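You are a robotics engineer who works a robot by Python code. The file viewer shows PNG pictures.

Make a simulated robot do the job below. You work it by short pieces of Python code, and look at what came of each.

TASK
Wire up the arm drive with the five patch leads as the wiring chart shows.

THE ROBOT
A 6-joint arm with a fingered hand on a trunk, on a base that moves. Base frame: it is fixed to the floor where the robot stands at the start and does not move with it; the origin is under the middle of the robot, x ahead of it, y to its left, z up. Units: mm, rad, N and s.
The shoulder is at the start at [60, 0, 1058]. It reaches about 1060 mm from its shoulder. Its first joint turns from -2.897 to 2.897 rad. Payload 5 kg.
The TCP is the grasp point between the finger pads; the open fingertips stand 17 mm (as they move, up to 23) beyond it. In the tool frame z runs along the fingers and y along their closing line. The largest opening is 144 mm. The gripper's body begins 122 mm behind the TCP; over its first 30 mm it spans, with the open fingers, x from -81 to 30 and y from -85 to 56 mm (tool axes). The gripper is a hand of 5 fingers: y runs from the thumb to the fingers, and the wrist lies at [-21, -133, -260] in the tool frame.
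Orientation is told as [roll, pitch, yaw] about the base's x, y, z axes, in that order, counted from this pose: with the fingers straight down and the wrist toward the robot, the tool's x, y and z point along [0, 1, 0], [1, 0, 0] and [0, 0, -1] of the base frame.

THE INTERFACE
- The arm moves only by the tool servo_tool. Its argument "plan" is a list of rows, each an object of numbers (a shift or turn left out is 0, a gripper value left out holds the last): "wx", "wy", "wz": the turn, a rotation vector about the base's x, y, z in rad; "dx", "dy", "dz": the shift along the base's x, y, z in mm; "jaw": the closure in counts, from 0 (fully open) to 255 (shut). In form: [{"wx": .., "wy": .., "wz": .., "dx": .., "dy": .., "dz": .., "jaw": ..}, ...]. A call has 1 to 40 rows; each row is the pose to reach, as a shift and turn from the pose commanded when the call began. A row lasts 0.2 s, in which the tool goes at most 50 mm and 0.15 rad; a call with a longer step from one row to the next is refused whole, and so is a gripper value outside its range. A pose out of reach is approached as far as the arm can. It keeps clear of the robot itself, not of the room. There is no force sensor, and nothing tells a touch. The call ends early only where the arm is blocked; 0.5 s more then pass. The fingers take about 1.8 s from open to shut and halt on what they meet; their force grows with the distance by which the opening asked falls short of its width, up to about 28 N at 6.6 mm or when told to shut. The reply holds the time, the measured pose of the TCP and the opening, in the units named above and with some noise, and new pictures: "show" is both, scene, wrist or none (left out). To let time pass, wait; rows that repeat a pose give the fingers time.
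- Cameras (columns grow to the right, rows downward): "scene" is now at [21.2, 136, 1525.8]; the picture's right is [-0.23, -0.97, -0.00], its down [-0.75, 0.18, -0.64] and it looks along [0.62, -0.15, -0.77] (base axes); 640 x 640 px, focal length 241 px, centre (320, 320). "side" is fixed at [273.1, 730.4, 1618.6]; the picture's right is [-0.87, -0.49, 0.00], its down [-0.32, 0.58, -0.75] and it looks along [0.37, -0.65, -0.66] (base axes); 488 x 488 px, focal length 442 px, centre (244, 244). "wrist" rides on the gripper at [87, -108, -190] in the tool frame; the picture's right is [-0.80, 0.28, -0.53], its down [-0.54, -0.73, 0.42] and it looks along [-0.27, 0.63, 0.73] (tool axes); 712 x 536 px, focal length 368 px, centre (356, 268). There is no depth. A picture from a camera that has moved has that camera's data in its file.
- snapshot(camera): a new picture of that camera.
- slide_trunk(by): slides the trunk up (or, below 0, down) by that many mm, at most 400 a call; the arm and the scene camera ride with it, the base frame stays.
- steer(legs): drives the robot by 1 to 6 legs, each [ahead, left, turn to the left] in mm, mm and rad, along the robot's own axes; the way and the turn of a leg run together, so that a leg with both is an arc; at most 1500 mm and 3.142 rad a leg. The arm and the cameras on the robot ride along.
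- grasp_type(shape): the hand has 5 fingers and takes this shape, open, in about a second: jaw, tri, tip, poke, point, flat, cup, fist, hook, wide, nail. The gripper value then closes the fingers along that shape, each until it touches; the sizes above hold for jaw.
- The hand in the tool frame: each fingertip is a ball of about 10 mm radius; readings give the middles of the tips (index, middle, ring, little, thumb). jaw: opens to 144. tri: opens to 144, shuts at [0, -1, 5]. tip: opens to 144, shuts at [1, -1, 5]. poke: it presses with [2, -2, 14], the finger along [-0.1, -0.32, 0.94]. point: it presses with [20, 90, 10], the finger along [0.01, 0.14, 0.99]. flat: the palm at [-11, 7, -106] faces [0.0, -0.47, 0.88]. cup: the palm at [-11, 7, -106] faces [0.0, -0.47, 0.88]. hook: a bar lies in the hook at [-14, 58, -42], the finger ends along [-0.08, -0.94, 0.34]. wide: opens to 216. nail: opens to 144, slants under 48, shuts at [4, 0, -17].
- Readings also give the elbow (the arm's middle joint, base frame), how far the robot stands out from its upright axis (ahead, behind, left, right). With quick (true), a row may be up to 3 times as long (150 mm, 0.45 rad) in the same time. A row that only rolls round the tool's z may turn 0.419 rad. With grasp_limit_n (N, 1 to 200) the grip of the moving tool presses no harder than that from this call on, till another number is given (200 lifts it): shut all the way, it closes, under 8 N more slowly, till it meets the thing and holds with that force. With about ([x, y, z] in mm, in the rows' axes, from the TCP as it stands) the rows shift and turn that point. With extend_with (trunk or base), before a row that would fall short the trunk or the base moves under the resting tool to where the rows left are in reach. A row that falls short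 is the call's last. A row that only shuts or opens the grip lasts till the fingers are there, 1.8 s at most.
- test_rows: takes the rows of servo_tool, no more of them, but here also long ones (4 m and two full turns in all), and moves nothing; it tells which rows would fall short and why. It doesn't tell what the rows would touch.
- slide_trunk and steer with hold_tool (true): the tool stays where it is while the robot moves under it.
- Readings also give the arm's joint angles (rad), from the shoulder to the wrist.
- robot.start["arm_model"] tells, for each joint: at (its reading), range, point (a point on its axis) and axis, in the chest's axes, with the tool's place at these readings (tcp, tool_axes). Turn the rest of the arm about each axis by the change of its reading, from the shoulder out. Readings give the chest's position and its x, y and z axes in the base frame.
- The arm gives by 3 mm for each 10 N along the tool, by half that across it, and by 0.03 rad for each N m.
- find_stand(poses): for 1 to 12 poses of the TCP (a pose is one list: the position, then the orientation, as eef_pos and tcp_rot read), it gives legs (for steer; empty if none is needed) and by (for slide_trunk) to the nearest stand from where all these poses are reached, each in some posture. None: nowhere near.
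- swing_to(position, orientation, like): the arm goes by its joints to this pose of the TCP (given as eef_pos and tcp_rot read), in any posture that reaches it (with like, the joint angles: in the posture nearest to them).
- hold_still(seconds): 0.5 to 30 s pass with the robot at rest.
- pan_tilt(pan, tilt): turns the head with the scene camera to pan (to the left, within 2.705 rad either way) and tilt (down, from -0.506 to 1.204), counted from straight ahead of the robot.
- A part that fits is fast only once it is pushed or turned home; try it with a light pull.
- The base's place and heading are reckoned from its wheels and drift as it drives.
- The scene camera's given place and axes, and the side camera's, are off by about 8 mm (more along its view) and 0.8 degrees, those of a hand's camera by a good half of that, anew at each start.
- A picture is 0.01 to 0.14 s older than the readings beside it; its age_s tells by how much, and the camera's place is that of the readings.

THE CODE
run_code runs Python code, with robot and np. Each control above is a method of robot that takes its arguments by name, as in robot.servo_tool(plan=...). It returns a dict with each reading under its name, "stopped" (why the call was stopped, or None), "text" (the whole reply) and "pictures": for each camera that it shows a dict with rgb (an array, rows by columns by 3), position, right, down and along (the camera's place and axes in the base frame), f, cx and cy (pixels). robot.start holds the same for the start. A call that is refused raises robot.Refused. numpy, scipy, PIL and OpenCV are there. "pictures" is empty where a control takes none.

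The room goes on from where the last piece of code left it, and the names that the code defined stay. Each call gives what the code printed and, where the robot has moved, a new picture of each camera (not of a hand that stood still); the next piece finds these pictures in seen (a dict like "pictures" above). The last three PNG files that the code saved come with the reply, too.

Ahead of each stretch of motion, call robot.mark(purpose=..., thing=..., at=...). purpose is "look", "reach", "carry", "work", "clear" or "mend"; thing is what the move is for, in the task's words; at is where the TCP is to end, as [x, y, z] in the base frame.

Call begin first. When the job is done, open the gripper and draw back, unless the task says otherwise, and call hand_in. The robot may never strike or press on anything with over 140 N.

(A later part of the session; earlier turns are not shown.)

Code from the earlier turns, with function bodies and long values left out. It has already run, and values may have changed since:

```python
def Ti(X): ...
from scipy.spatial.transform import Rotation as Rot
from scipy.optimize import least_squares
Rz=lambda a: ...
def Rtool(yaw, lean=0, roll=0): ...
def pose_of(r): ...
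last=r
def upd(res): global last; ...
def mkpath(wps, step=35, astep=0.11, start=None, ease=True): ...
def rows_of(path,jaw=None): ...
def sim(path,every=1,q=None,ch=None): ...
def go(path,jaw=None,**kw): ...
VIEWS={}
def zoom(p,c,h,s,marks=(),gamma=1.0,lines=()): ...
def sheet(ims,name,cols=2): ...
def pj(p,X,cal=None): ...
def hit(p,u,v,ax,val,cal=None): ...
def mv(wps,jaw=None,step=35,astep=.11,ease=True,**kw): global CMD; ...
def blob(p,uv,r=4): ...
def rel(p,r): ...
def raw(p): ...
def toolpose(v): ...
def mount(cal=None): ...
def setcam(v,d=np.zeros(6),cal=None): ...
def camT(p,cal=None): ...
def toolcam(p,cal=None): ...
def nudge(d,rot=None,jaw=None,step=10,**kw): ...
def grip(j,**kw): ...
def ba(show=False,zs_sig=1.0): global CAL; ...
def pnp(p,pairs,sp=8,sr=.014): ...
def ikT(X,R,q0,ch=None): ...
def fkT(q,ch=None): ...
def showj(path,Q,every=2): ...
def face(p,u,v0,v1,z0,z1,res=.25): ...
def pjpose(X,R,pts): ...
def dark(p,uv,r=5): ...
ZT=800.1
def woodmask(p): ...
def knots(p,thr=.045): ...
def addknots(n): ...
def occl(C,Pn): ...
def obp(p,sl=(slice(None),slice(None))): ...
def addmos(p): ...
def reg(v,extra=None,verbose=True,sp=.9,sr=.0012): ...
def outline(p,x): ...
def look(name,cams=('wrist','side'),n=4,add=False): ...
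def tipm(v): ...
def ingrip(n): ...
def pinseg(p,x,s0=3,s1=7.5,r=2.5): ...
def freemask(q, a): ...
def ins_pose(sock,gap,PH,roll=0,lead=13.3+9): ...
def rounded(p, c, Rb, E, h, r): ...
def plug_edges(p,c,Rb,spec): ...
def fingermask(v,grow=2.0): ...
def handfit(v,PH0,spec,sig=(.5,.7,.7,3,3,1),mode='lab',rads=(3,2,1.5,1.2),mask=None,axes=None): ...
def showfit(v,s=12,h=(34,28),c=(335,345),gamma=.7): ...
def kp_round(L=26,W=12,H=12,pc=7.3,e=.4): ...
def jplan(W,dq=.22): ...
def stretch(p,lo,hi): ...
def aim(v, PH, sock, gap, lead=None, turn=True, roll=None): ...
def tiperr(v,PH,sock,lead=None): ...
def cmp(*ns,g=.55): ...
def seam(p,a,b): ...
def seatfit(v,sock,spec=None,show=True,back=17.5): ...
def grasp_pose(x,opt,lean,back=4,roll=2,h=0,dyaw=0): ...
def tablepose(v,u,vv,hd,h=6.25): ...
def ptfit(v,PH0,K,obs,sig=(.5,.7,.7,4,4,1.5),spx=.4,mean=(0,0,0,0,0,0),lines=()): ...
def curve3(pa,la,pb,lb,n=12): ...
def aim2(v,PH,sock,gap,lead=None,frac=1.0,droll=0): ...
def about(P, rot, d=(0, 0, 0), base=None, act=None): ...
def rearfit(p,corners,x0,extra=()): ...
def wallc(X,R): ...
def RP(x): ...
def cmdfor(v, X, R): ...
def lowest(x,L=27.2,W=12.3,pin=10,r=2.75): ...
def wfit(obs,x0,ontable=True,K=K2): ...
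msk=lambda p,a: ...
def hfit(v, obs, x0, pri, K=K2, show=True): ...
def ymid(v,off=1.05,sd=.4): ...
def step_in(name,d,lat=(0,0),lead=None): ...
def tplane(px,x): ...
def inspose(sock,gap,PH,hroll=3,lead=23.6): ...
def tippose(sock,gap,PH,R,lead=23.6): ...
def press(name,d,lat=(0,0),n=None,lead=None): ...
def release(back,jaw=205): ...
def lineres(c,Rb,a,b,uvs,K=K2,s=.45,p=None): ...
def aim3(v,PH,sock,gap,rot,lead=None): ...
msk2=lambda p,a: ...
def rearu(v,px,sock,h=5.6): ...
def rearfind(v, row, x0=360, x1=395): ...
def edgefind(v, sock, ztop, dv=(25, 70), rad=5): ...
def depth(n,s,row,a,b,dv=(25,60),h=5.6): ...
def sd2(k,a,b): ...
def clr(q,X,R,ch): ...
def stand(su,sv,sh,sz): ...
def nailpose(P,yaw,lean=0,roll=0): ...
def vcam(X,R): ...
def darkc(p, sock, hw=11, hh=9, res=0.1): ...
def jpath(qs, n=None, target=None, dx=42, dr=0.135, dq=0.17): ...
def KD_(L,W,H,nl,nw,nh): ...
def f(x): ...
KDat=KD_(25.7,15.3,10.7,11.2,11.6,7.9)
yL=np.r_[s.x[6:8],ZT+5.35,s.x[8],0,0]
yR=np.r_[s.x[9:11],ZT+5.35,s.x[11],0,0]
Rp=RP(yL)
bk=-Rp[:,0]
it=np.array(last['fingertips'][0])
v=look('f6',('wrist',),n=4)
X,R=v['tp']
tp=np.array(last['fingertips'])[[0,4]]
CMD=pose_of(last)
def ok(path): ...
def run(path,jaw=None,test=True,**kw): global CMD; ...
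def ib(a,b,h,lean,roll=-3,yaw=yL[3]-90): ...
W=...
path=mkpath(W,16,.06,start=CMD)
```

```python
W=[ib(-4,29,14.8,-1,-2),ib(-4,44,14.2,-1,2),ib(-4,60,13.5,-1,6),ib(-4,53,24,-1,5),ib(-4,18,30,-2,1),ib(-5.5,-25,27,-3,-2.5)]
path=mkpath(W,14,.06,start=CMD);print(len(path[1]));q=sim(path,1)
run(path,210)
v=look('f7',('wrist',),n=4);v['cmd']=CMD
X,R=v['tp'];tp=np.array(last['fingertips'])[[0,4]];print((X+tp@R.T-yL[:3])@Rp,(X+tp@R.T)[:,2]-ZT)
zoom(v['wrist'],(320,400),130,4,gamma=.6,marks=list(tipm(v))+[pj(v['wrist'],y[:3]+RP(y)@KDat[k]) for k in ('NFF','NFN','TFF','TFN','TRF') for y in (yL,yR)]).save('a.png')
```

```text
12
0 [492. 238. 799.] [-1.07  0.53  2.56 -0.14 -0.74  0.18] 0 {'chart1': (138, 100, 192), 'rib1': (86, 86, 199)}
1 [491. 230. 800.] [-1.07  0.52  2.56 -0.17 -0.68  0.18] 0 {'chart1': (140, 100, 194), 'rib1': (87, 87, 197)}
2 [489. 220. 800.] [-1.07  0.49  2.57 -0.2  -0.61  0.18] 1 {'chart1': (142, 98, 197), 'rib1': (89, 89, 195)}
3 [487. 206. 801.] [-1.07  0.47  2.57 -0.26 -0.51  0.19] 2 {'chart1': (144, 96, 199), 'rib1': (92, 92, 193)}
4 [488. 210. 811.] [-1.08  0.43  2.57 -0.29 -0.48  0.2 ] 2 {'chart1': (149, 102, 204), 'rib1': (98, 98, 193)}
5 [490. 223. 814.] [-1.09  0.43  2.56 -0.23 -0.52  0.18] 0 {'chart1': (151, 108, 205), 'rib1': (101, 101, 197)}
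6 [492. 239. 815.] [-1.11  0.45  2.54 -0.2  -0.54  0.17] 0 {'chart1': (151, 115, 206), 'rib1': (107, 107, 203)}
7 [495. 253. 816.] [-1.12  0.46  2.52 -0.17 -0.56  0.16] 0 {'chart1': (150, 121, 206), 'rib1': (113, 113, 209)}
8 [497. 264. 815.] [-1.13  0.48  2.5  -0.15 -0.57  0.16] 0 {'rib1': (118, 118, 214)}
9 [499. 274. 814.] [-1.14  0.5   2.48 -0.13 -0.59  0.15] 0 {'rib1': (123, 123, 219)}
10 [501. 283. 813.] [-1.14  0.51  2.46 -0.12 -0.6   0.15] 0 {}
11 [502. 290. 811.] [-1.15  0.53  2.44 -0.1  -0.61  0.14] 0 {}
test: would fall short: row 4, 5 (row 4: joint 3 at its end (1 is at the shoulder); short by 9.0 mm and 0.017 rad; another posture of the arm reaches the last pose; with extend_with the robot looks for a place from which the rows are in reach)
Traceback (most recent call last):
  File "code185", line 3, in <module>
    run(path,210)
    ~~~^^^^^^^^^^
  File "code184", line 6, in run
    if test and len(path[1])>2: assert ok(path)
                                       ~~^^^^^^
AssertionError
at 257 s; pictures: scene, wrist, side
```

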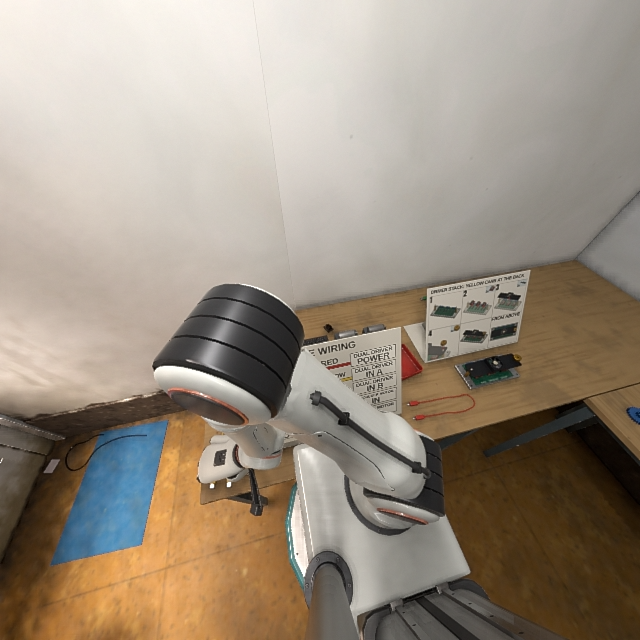

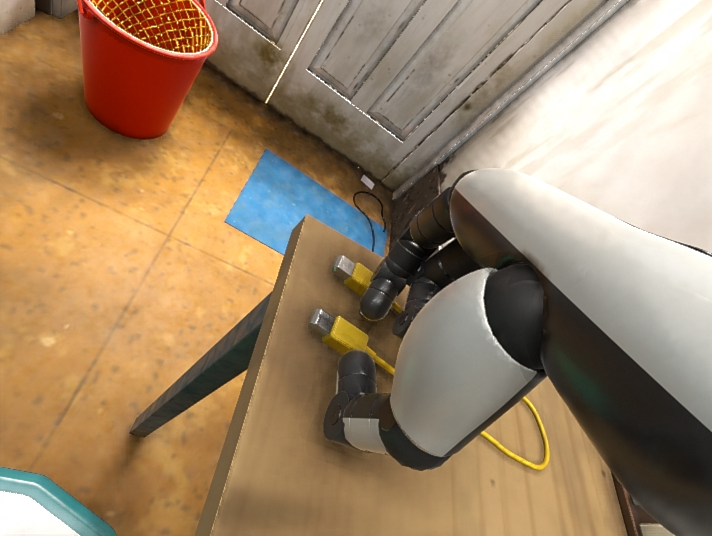

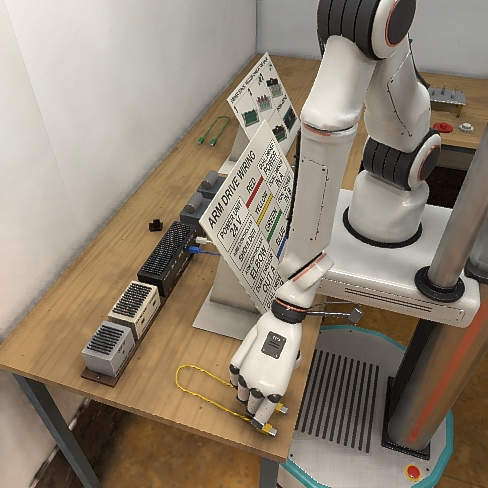

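```python
W=[ib(-4,29,14.8,0,-1.5),ib(-4,44,14.2,1,3),ib(-4,60,13.5,2,7.5),ib(-4,53,24,2,6.5),ib(-4,18,30,-1,1),ib(-5.5,-25,27,-3,-2.5)]
path=mkpath(W,14,.06,start=CMD);print(len(path[1]));q=sim(path,2)
run(path,210)
v=look('f7',('wrist',),n=4);v['cmd']=CMD
X,R=v['tp'];tp=np.array(last['fingertips'])[[0,4]];print((X+tp@R.T-yL[:3])@Rp,(X+tp@R.T)[:,2]-ZT)
zoom(v['wrist'],(320,400),130,4,gamma=.6,marks=list(tipm(v))+[pj(v['wrist'],y[:3]+RP(y)@KDat[k]) for k in ('NFF','NFN','TFF','TFN','TRF') for y in (yL,yR)]).save('a.png')
```

```text
12
0 [493. 239. 800.] [-1.07  0.53  2.56 -0.15 -0.73  0.19] 0 {'chart1': (137, 101, 192), 'rib1': (87, 87, 199)}
2 [489. 224. 800.] [-1.05  0.5   2.55 -0.28 -0.61  0.25] 0 {'chart1': (135, 97, 193), 'rib1': (86, 86, 192)}
4 [486. 206. 806.] [-1.04  0.45  2.55 -0.46 -0.46  0.35] 0 {'chart1': (137, 95, 197), 'rib1': (90, 90, 184)}
6 [491. 235. 815.] [-1.08  0.45  2.54 -0.3  -0.52  0.25] 0 {'chart1': (145, 111, 203), 'rib1': (103, 103, 197)}
8 [496. 263. 815.] [-1.12  0.48  2.5  -0.18 -0.57  0.18] 0 {'chart1': (146, 124, 205), 'rib1': (116, 116, 212)}
10 [500. 282. 813.] [-1.14  0.51  2.46 -0.12 -0.6   0.15] 0 {}
11 [502. 290. 811.] [-1.15  0.53  2.44 -0.1  -0.61  0.14] 0 {}
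test: every row is in reach
t 260.0 stop None X [503.4 290.9 810.5] rpy [-2.8 -2.3 81.4] w 25.8 tips [3.3, 23.3, -15.7] [2.6, -24.0, -18.6] q [-1.145, 0.529, 0.0, 2.44, -0.112, -0.606, 0.15] chestz 1178.8
   err [ 1.3  0.5 -0.8] [0.01 0.22 0.03]
reg d [ 0.09 -0.46 -0.63] [ 0.    0.03 -0.01] sd [0.71 0.38 0.48] ncc 0.84 n 2775 TCP [502.52 290.39 810.1 ]
[[ -6.55 -24.52  21.11]
 [ -7.23  22.85  22.1 ]] [26.46 27.45]
at 260 s; pictures: scene, wrist, side, a.png
```

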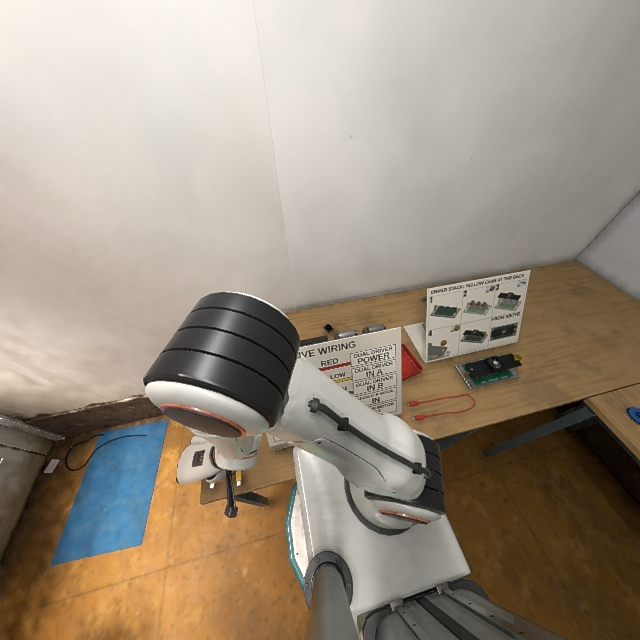

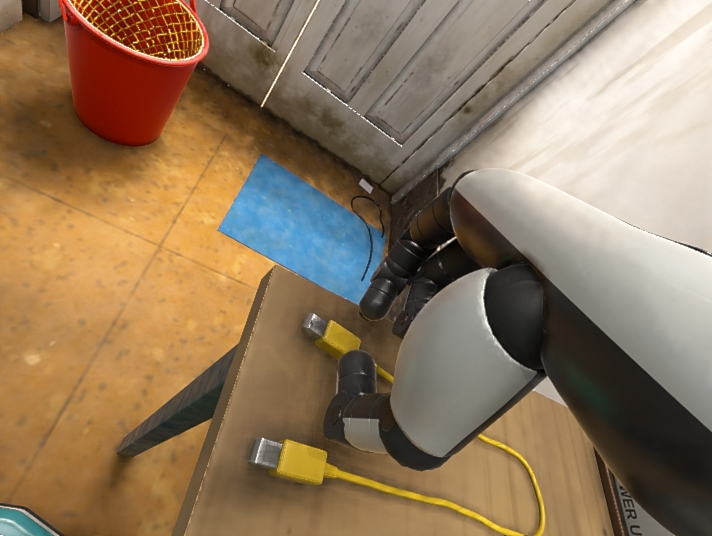

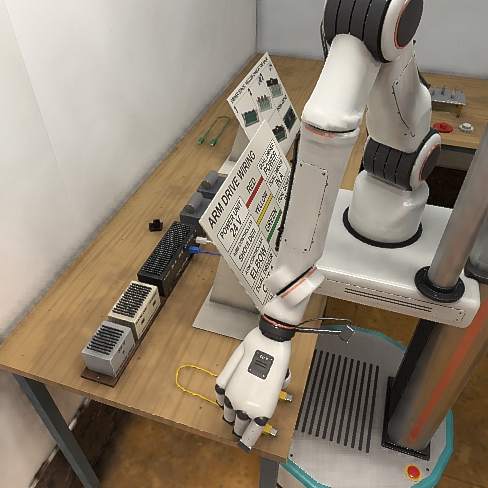

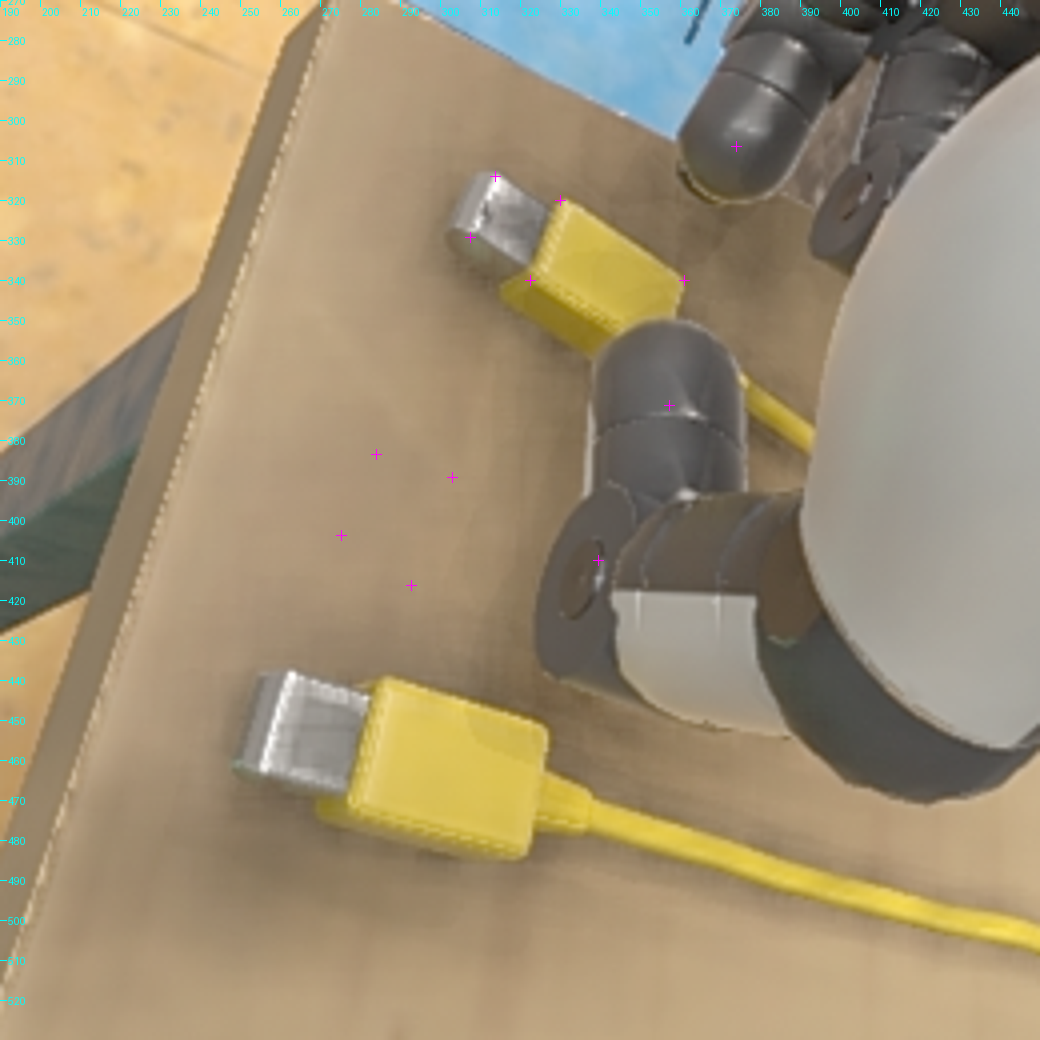

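```python
def dfit(obs,x0,K=None,flat=True):
    K=K or KDat
    def f(x): return np.concatenate([(pj(p,np.r_[x[:2],ZT+5.35]+Rz(x[2])@K[k])-uv)/.5 for p,k,uv in obs])
    s=least_squares(f,np.array(x0,float));print('dfit',s.x.round(2),s.fun.round(1));return np.r_[s.x[:2],ZT+5.35,s.x[2],0,0]
p=v['wrist'];yR=dfit([(p,'NFF',(263,438)),(p,'NFN',(255.5,462)),(p,'TFF',(283.5,438.5)),(p,'TRF',(327.5,451)),(p,'TRN',(322,485)),(p,'TFN',(276.5,472))],[482,215,180]);print((yR[:3]-yL[:3])@Rp)
it=np.array(last['fingertips'][0]);robot.mark(purpose='reach',thing='yellow lead',at=list(Ti(np.array([501,290,794.]))))
mv([ib(-5.3,-25.5,17,-3,-2),ib(-5.3,-25.5,9.3,-3,-1.8)],step=7)
v=look('f8',('wrist',),n=3);v['cmd']=CMD
X,R=v['tp'];tp=np.array(last['fingertips'])[[0,4]];print((X+tp@R.T-yL[:3])@Rp,(X+tp@R.T)[:,2]-ZT)
zoom(v['wrist'],(350,365),80,6,gamma=.6,marks=list(tipm(v))+[pj(v['wrist'],y[:3]+RP(y)@KDat[k]) for k in ('NFF','NFN','TFF','TFN','TRF') for y in (yL,yR)]).save('a.png')
```

```text
dfit [481.09 217.7  179.52] [-0.7 -2.1 -0.1  1.6  2.6  0.4 -0.9  1.  -1.2 -1.8  0.1  0.9]
[-0.52 73.21  0.  ]
test: every row is in reach
t 261.1 stop None X [501.4 293.6 795.1] rpy [-3.3 -2.3 81.4] w 26.2 tips [3.3, 23.3, -15.7] [2.6, -24.0, -18.6] q [-1.159, 0.585, 0.0, 2.419, -0.059, -0.642, 0.124] chestz 1178.9
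   err [0.4 2.3 0.7] [ 0.51 -0.16  0.07]
reg d [ 0.24 -0.43 -0.24] [ 0.02  0.01 -0.02] sd [0.73 0.38 0.45] ncc 0.88 n 2346 TCP [501.27 292.79 794.28]
[[ -4.83 -26.74   5.23]
 [ -5.49  20.64   6.29]] [10.58 11.64]
at 261 s; pictures: scene, wrist, side, a.png
```

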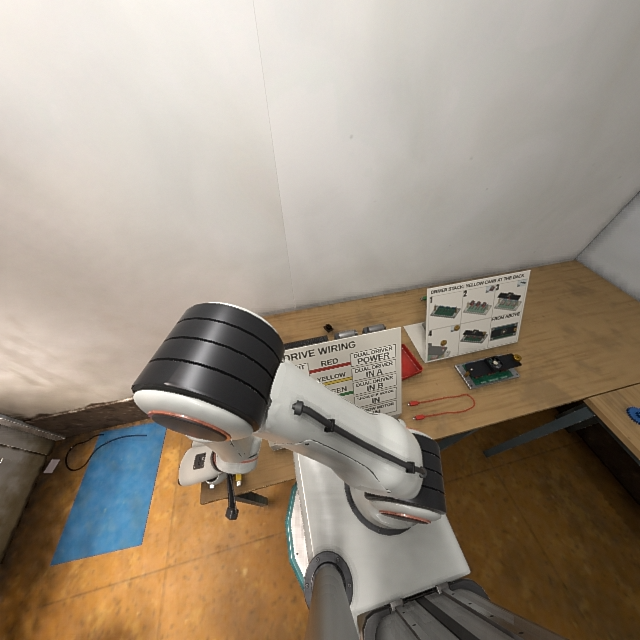

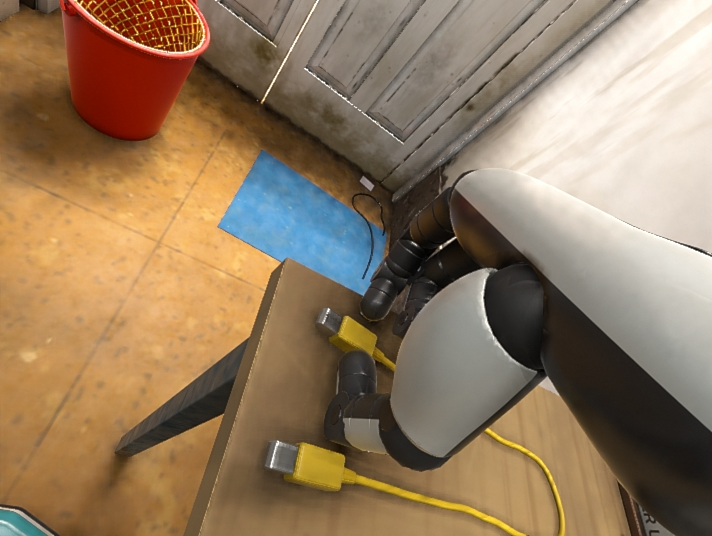

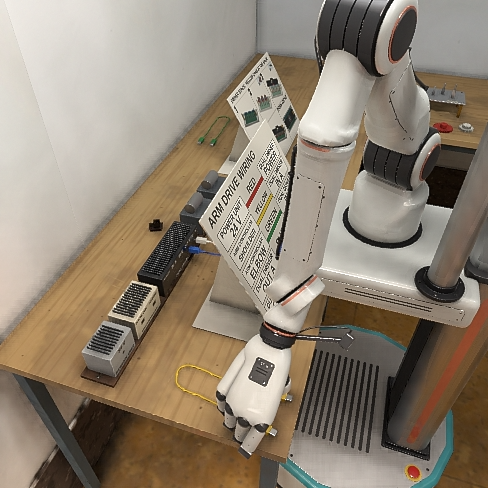

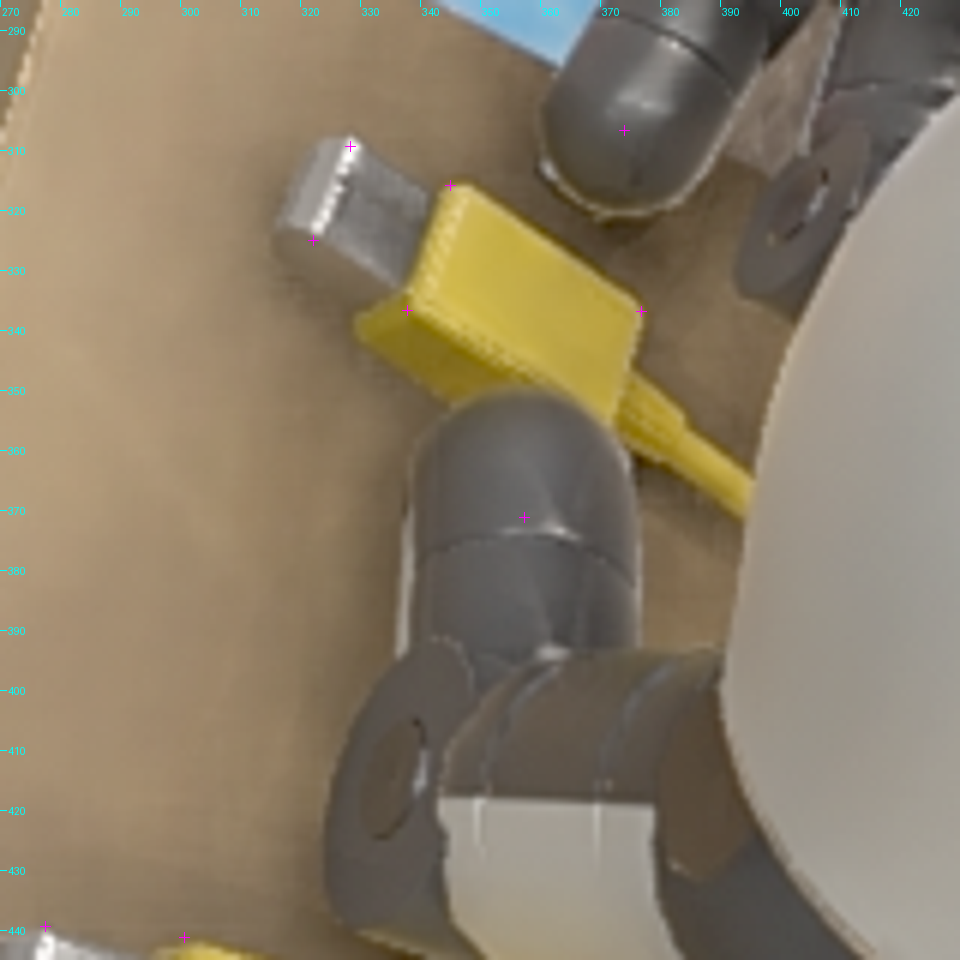

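```python
print([hit(v['wrist'],*a,2,ZT).round(1) for a in((345,285),(362,296))])
X,R=CMD;X=X+Rp[:,1]*2.6+[0,0,-.7]
run((CMD,[(X,R)]),210)
grip(255,grasp_limit_n=5)
v=look('f9',('wrist',),n=3);v['cmd']=CMD
X,R=v['tp'];tp=np.array(last['fingertips'])[[0,4]];print((X+tp@R.T-yL[:3])@Rp,(X+tp@R.T)[:,2]-ZT)
zoom(v['wrist'],(350,345),60,8,gamma=.6,marks=list(tipm(v))+[pj(v['wrist'],y[:3]+RP(y)@KDat[k]) for k in ('NFF','NFN','TFF','TFN','TRF') for y in (yL,yR)]).save('a.png')
```

```text
[array([481.9, 328.8, 800.1]), array([496.6, 327.1, 800.1])]
t 261.8 stop None X [500.7 292.1 794.4] rpy [-3.2 -2.2 81.4] w 25.5 tips [3.8, 22.5, -16.0] [2.6, -24.0, -18.6] q [-1.155, 0.581, 0.0, 2.421, -0.066, -0.637, 0.126] chestz 1178.9
   err [0.1 3.3 0.7] [ 0.36 -0.03  0.07]
t 262.7 stop None X [501.8 291.1 793.9] rpy [-3.2 -1.9 81.5] w 15.3 tips [4.6, 17.9, -16.8] [3.4, -19.2, -17.9] q [-1.155, 0.581, 0.0, 2.421, -0.065, -0.635, 0.126] chestz 1178.8
   err [1.1 2.3 0.2] [ 0.12 -0.05  0.13]
reg d [ 0.37 -0.59 -0.35] [ 0.02  0.02 -0.02] sd [0.72 0.37 0.45] ncc 0.87 n 2364 TCP [501.65 291.08 794.04]
[[ -4.14 -19.76   5.71]
 [ -5.35  17.36   5.6 ]] [11.06 10.95]
at 263 s; pictures: scene, wrist, side, a.png
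```

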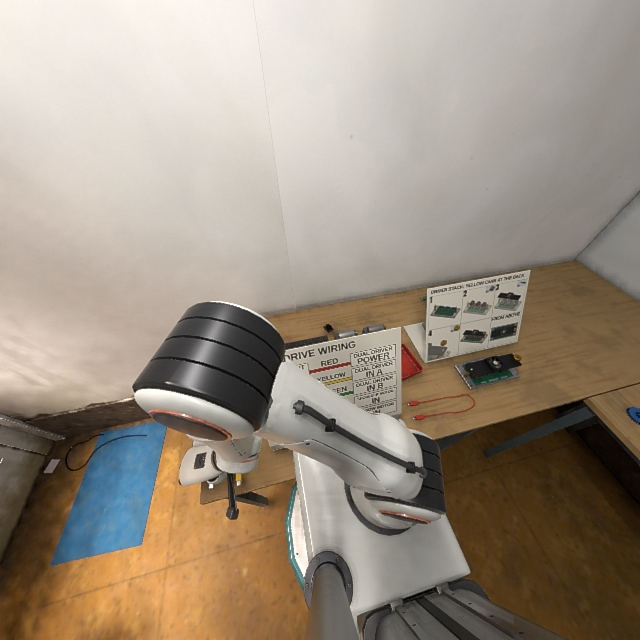

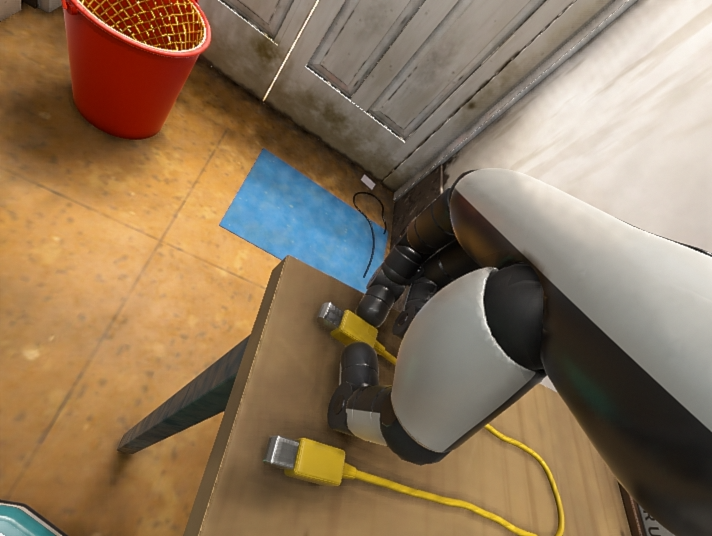

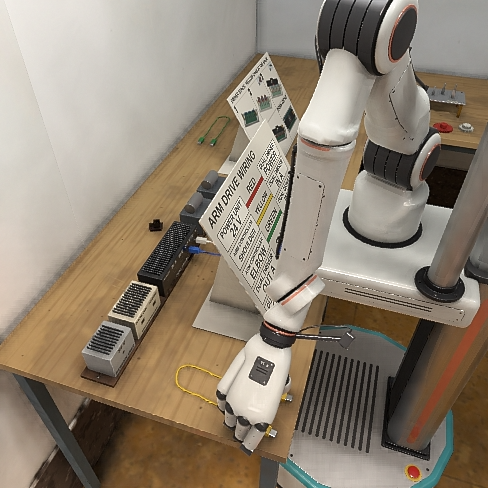

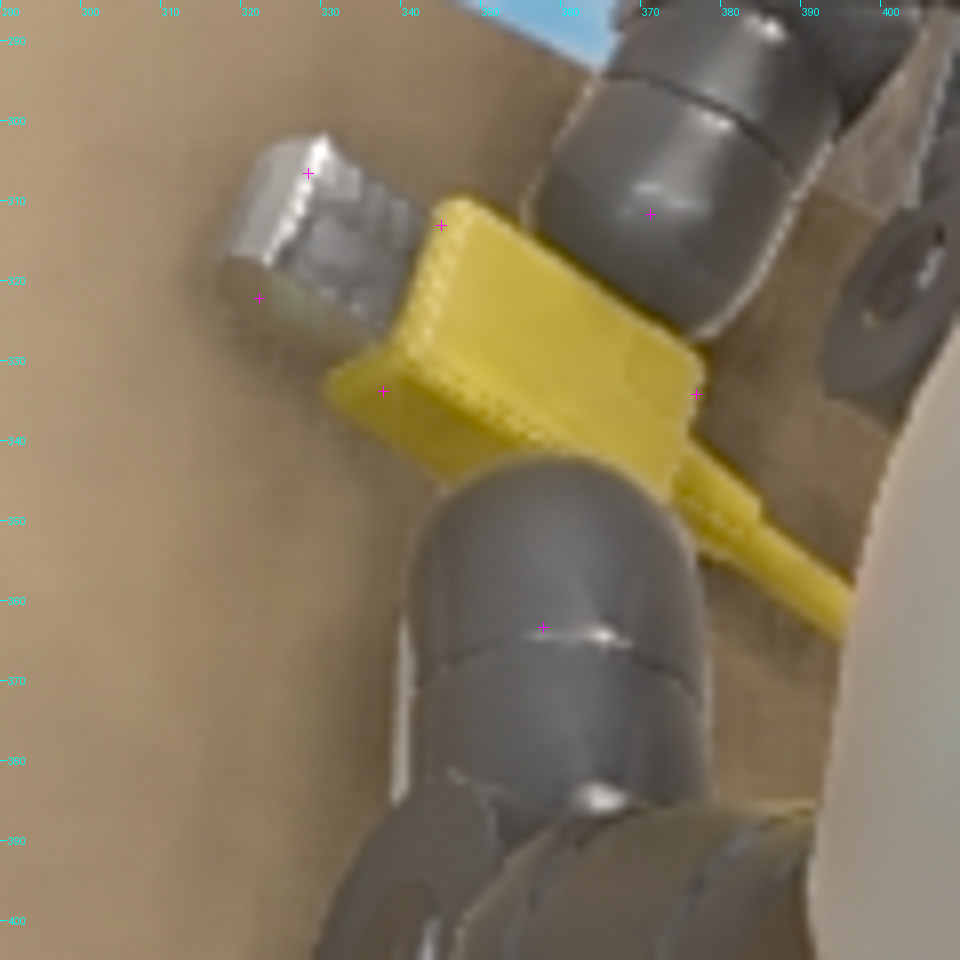

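```python
robot.mark(purpose='carry',thing='yellow lead',at=list(Ti(np.array([785,-4,830.]))))
X,R=CMD
run((CMD,[(X,R),(X,R),(X+[0,0,4],R),(X+[0,0,12],R),(X+[2,0,21],R),(X+[5,0,32],R)]),255,grasp_limit_n=200)
v=look('f10',('wrist',),n=6);v['cmd']=CMD
zoom(v['wrist'],(350,330),50,10,gamma=.7,marks=list(tipm(v))).save('a.png')
```

```text
test: every row is in reach
t 264.4 stop None X [506.3 289.6 824.8] rpy [-3.2 -1.9 81.4] w 8.9 tips [14.2, 13.6, -15.7] [3.4, -17.1, -17.3] q [-1.14, 0.475, 0.0, 2.447, -0.145, -0.543, 0.147] chestz 1178.8
   err [ 0.6  0.8 -0.9] [0.13 0.01 0.07]
reg d [-0.39 -0.7   0.27] [ 0.01 -0.06 -0.02] sd [0.68 0.37 0.49] ncc 0.85 n 2842 TCP [506.03 289.24 825.56]
at 264 s; pictures: scene, wrist, side, a.png
```

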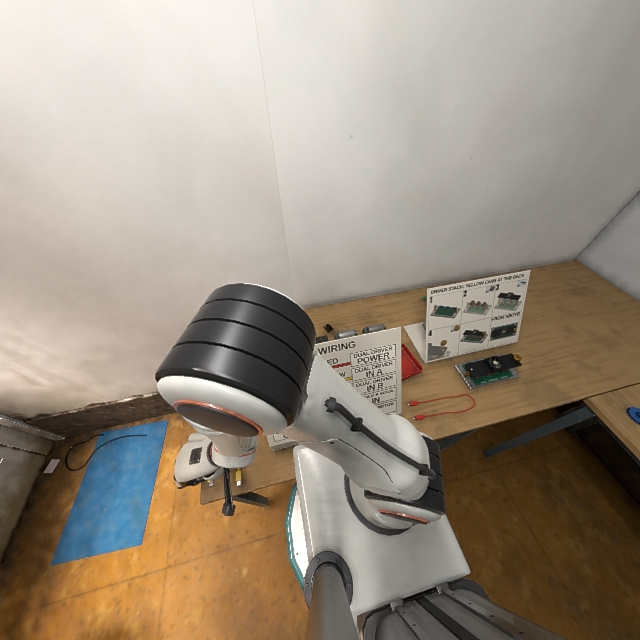

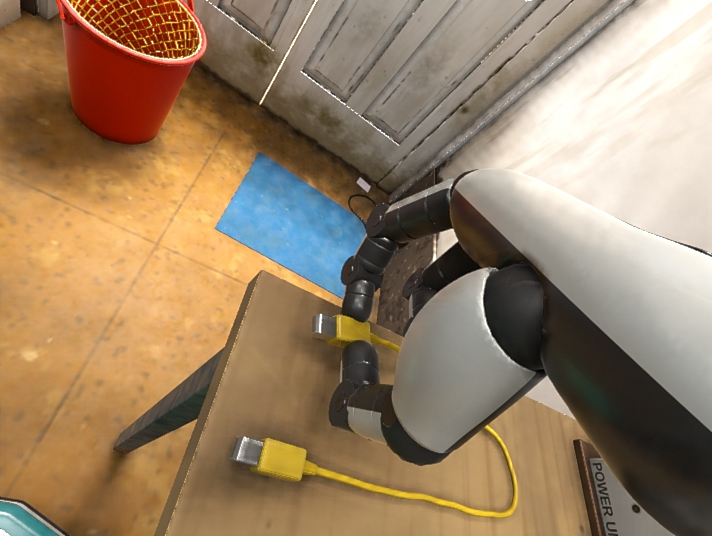

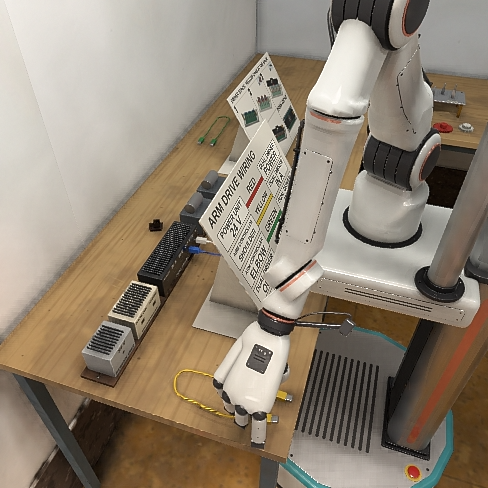

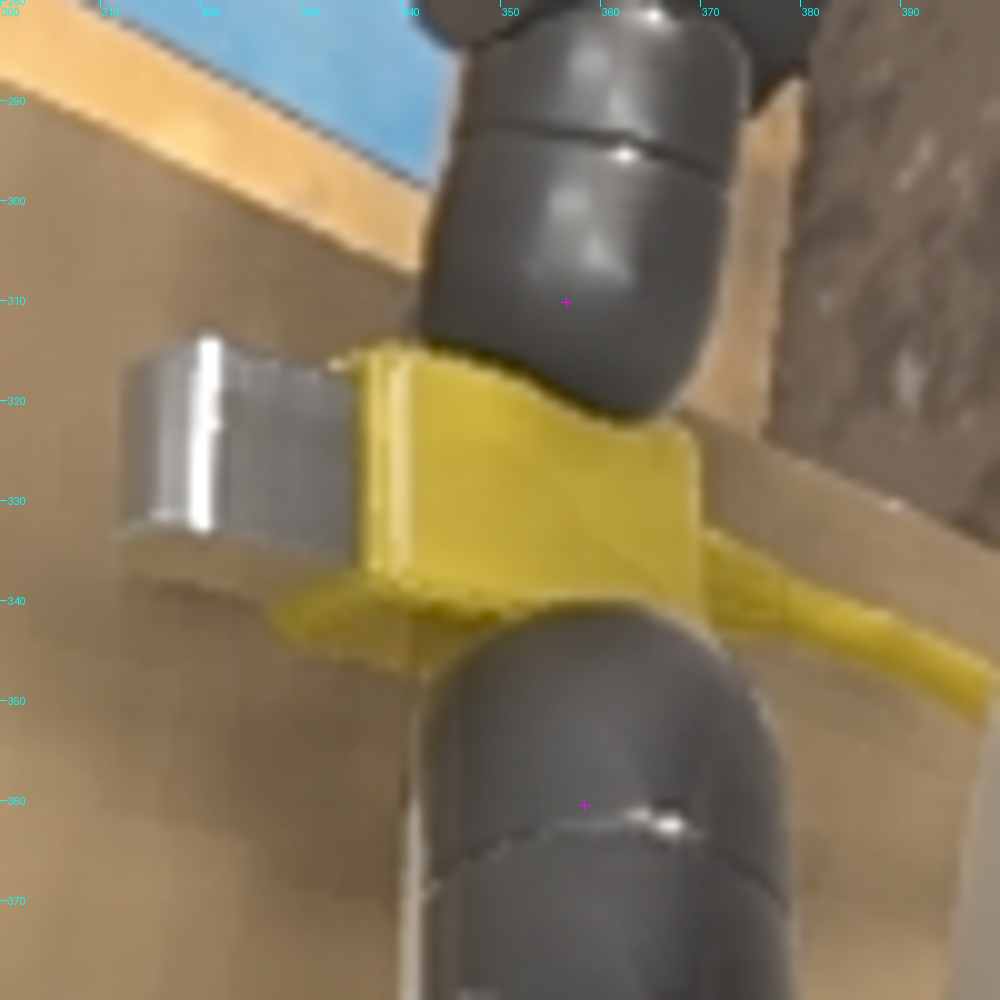

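```python
upd(robot.hold_still(seconds=0.8))
v=look('f11',('wrist','side','scene'),n=6);v['cmd']=CMD
sheet([zoom(v['wrist'],(385,280),110,4,gamma=.55,marks=list(tipm(v))),zoom(v['side'],(255,415),44,10,gamma=.6,marks=pj(v['side'],v['tp'][0]+np.array(last['fingertips'])@v['tp'][1].T))],'a.png')
```

```text
t 265.2 stop None X [506.3 289.6 824.7] rpy [-3.2 -1.8 81.4] w 9.8 tips [3.3, 13.9, -15.9] [5.6, -17.6, -17.8] q [-1.14, 0.476, 0.0, 2.447, -0.145, -0.543, 0.147] chestz 1178.8
reg d [-0.35 -0.75  0.32] [ 0.   -0.05 -0.02] sd [0.68 0.37 0.49] ncc 0.86 n 2885 TCP [506.   289.09 825.38]
at 265 s; pictures: scene, wrist, side, a.png
```

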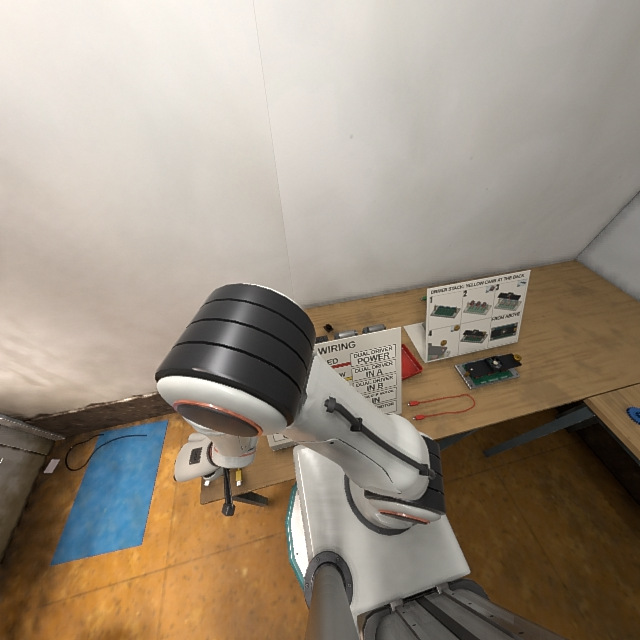

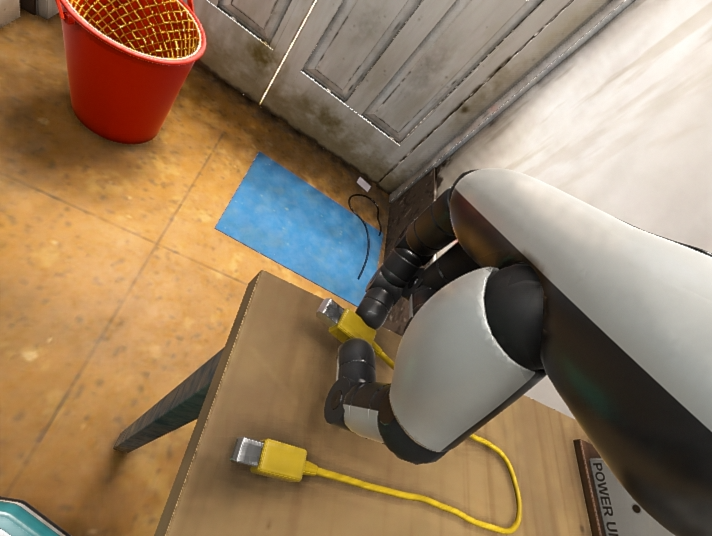

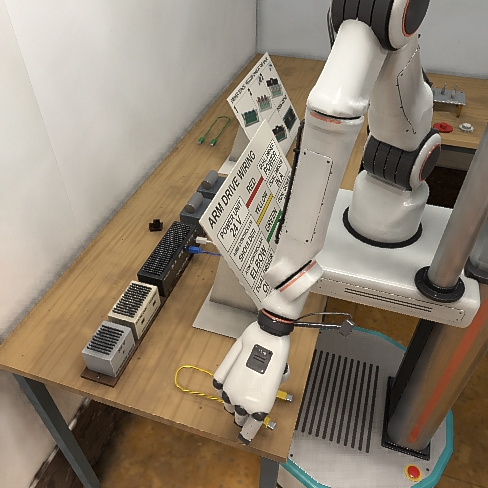

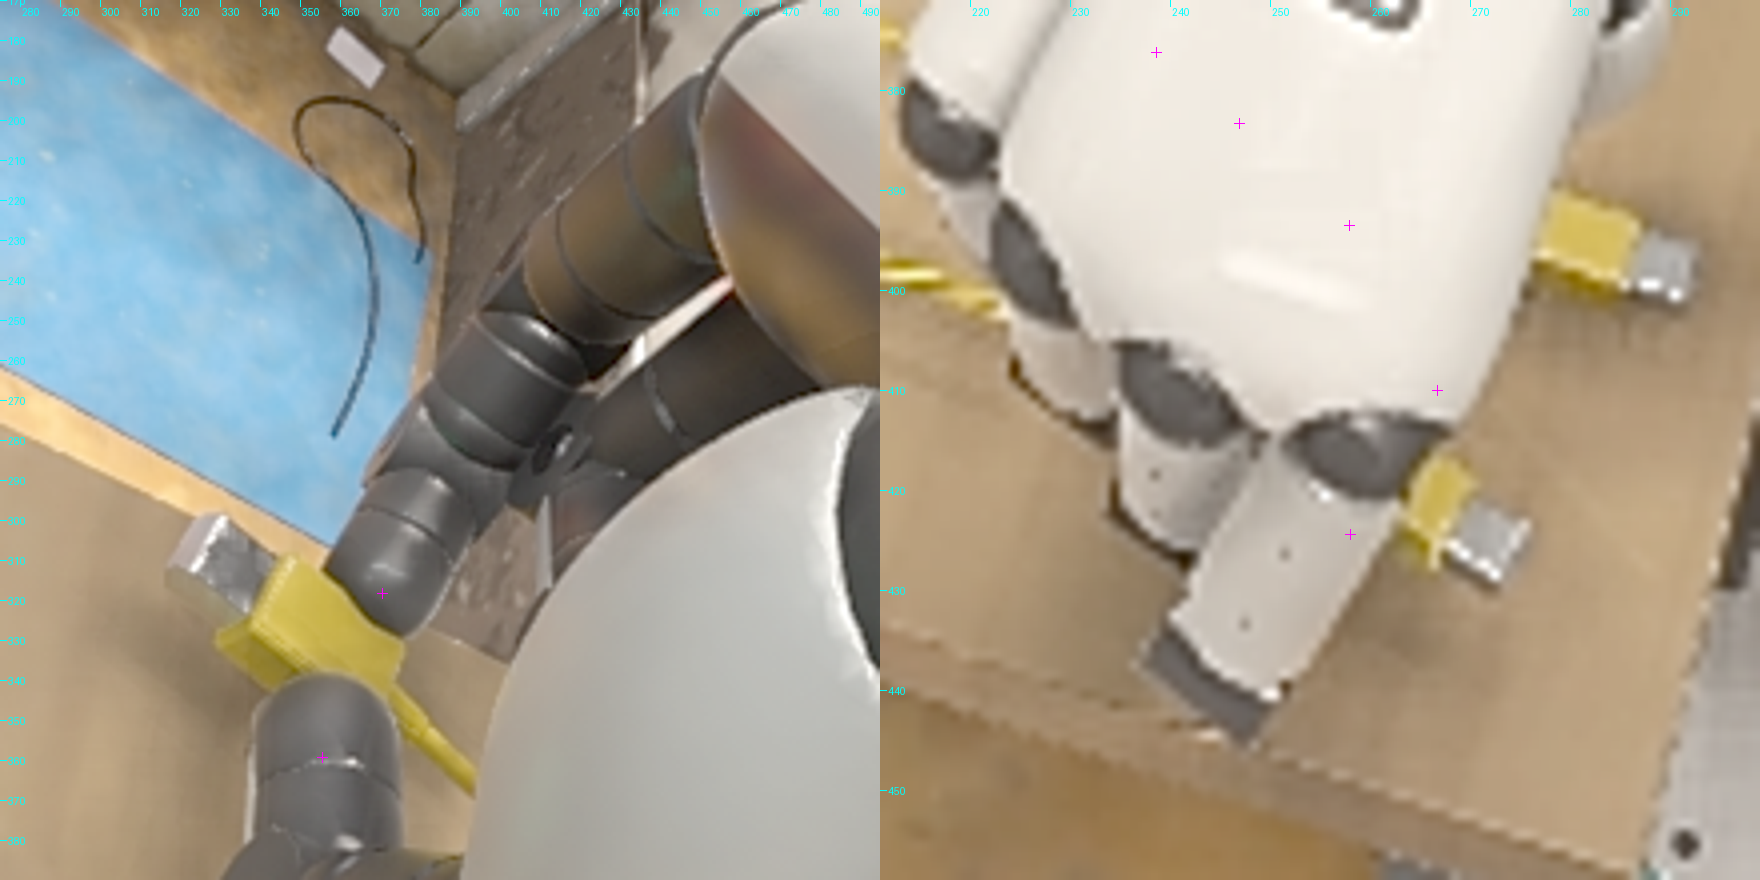

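```python
upd(robot.hold_still(seconds=0.8))
v=look('f12',('wrist',),n=6);v['cmd']=CMD
sheet([zoom(VIEWS['f11']['wrist'],(348,325),40,11,gamma=.7,marks=list(tipm(VIEWS['f11']))),zoom(v['wrist'],(348,325),40,11,gamma=.7,marks=list(tipm(v)))],'a.png')
```

```text
t 266.0 stop None X [506.3 289.6 824.7] rpy [-3.2 -1.8 81.4] w 9.9 tips [4.7, 14.5, -16.9] [5.6, -17.6, -17.8] q [-1.14, 0.476, 0.0, 2.447, -0.145, -0.543, 0.147] chestz 1178.8
reg d [-0.36 -0.79  0.3 ] [-0.   -0.05 -0.02] sd [0.68 0.37 0.49] ncc 0.86 n 2890 TCP [505.98 289.05 825.35]
at 266 s; pictures: scene, wrist, side, a.png
```

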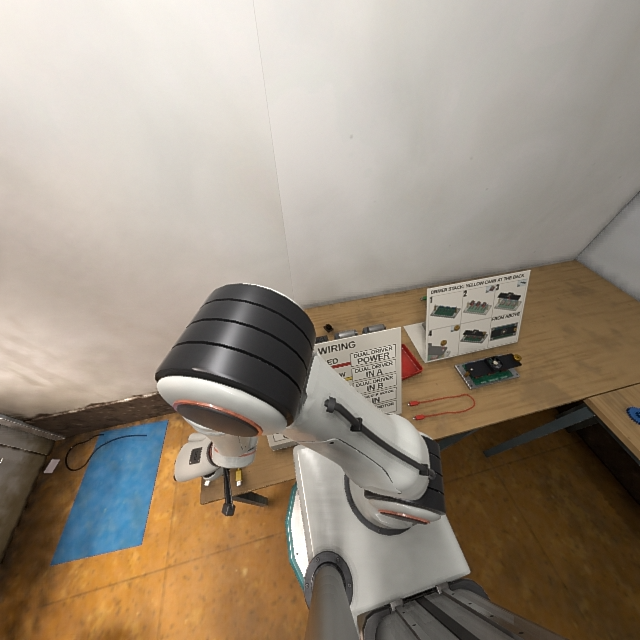

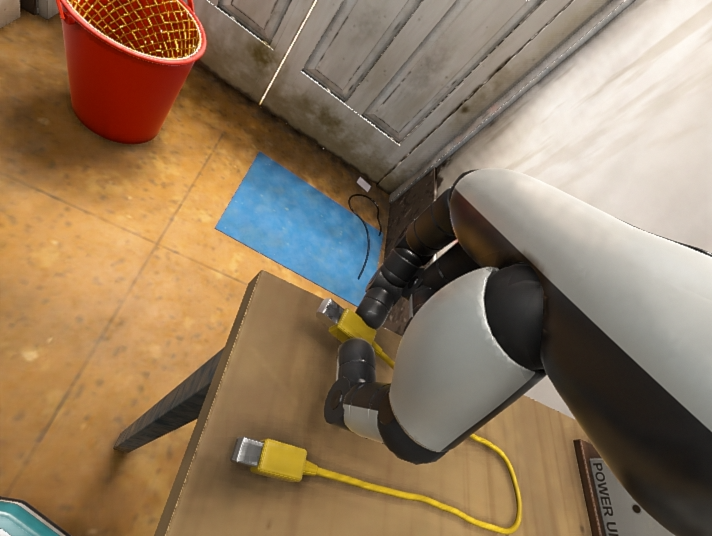

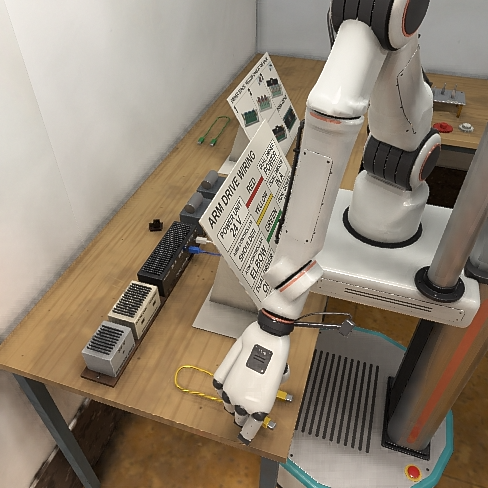

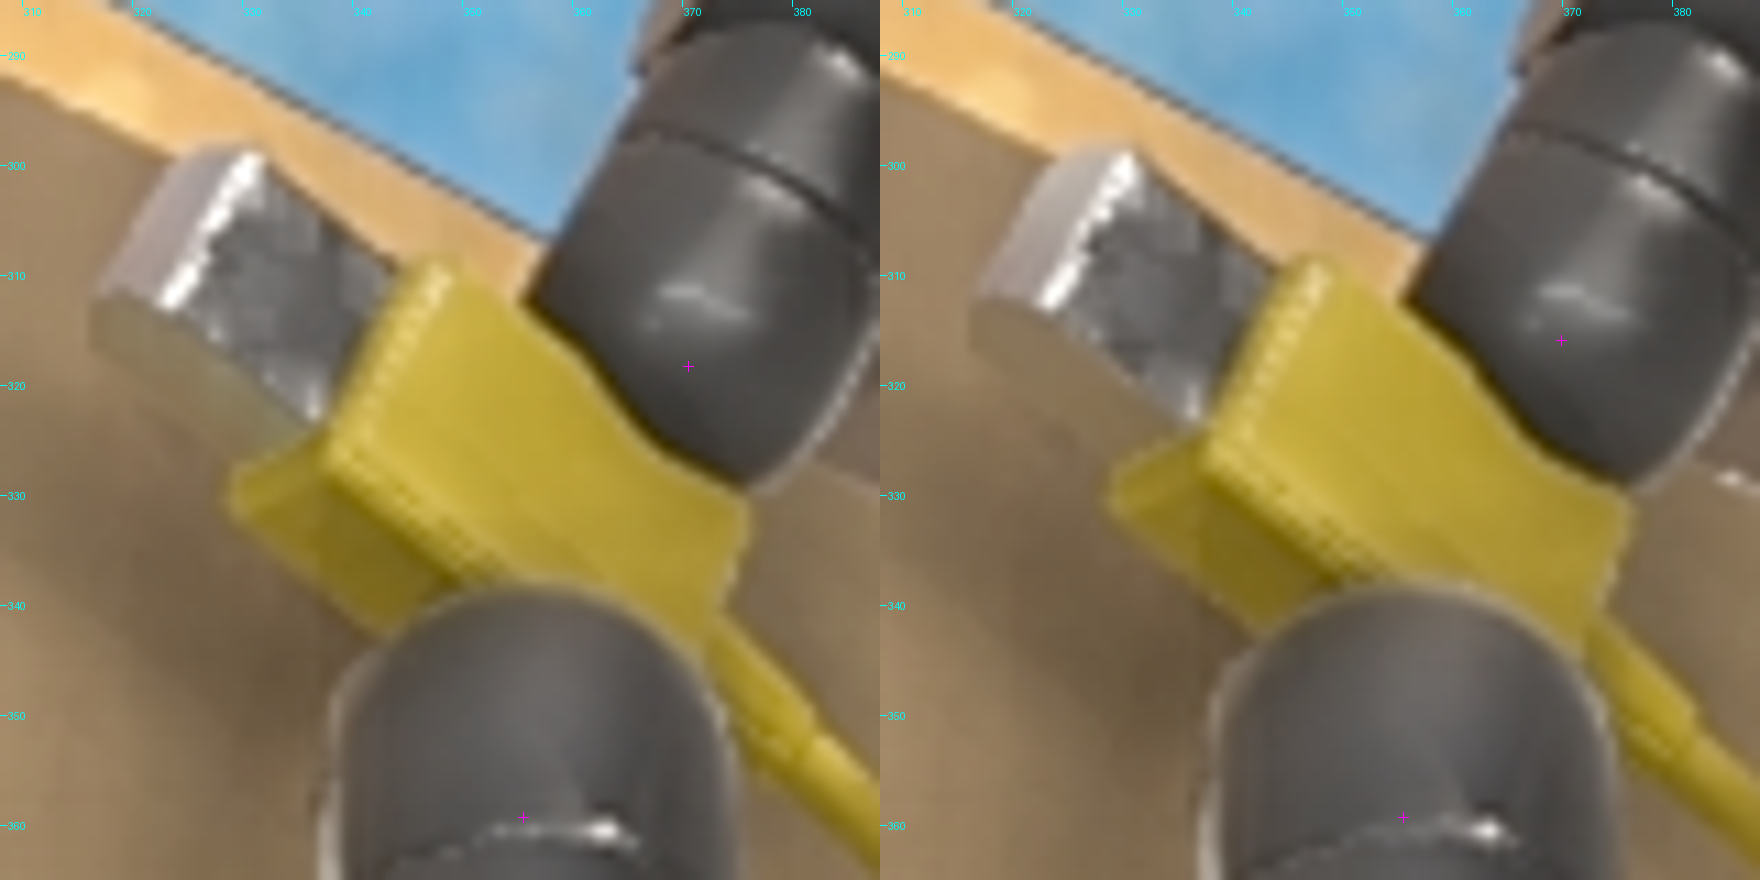

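```python
o12={'NFF':(331.2,298.5),'NFN':(322.7,313.4),'TFF':(348.6,307.7),'TFN':(337.1,326.8),'BFN':(328.3,330.2),'TRF':(377.1,330.9)}
o12={k:np.array(a) for k,a in o12.items()}
for off in (0,1.05):
    ym=ymid(v,off,.4)
    PH=hfit(v,o12,[9,0,-12,0,0,0],lambda x,c,Rb:[ym(x,c,Rb),(x[5]-0)/4],K=KDat)
# light grip, still on the table
v9=VIEWS['f9'];o9={'NFF':(330.8,301.5),'NFN':(323,317.8),'TFF':(347.6,308.6),'TFN':(339.6,329.5),'BFN':(329.8,333.3),'TRF':(378.8,330.3)}
X9,R9=v9['tp'];c9,Rb9=hfit(v9,{k:np.array(a) for k,a in o9.items()},[9,0,-12,0,0,0],lambda x,c,Rb:[((X9+R9@c)[2]-ZT-5.35)/.2,x[5]/4],K=KDat)
print('pitch/roll on table',(R9@Rb9)[2])
# same features with the plug untouched
v8=VIEWS['f8'];o8={'NFF':(328.6,307.6),'NFN':(322,324.6),'TFF':(346,314.8),'TFN':(338,335.6),'BFN':(328.6,339.2),'TRF':(377.4,336.4)}
X8,R8=v8['tp'];c8,Rb8=hfit(v8,{k:np.array(a) for k,a in o8.items()},[9,0,-12,0,0,0],lambda x,c,Rb:[((X8+R8@c)[2]-ZT-5.35)/.2],K=KDat)
print('pitch/roll on table',(R8@Rb8)[2],X8+R8@c8)
```

```text
x [ 11.83  -0.72 -15.51  -4.62   5.99  -3.79] sd [0.3 0.4 0.7 0.7 1.  1.4] res [ 0.7 -0.4  0.7  0.3 -1.9 -2.3  0.5  0.5 -1.5  0.9  1.3  1.3  0.7 -0.9] 
 axis-mid [0.06 0.29 2.54] tip [ 37.65   1.37 -18.23]
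x [ 11.23   0.21 -14.1   -4.84   5.48  -4.07] sd [0.3 0.4 0.7 0.7 1.1 1.4] res [ 0.8 -0.1  0.8  0.3 -2.  -2.1  0.3  0.3 -1.1  0.6  1.1  1.1  0.5 -1. ] 
 axis-mid [0.05 1.25 3.83] tip [ 37.07   2.4  -16.58]
x [  9.06   1.65 -11.9   -0.81   3.12  -3.11] sd [0.2 0.2 0.2 0.7 1.1 1.4] res [ 0.1  0.7  1.7 -0.6 -0.3 -0.1 -1.7 -0.1 -0.   0.5  0.1 -0.4  0.1 -0.8] 
 axis-mid [0.01 2.22 5.72] tip [ 35.07   2.01 -13.32]
pitch/roll on table [-0.   -0.09  1.  ]
x [  8.6   -2.53 -11.77  -0.36   3.65  -2.51] sd [0.2 0.2 0.2 0.6 1.  1.5] res [ 1.4  0.6  0.5 -1.4 -0.1 -0.6 -1.1  0.8 -0.9  1.6  0.4 -1.  -0.1] 
 axis-mid [ 0.01 -2.22  5.74] tip [ 34.59  -2.37 -13.43]
pitch/roll on table [ 0.01 -0.08  1.  ] [491.68 291.23 805.44]
at 266 s; pictures: none, as the robot has not moved
```

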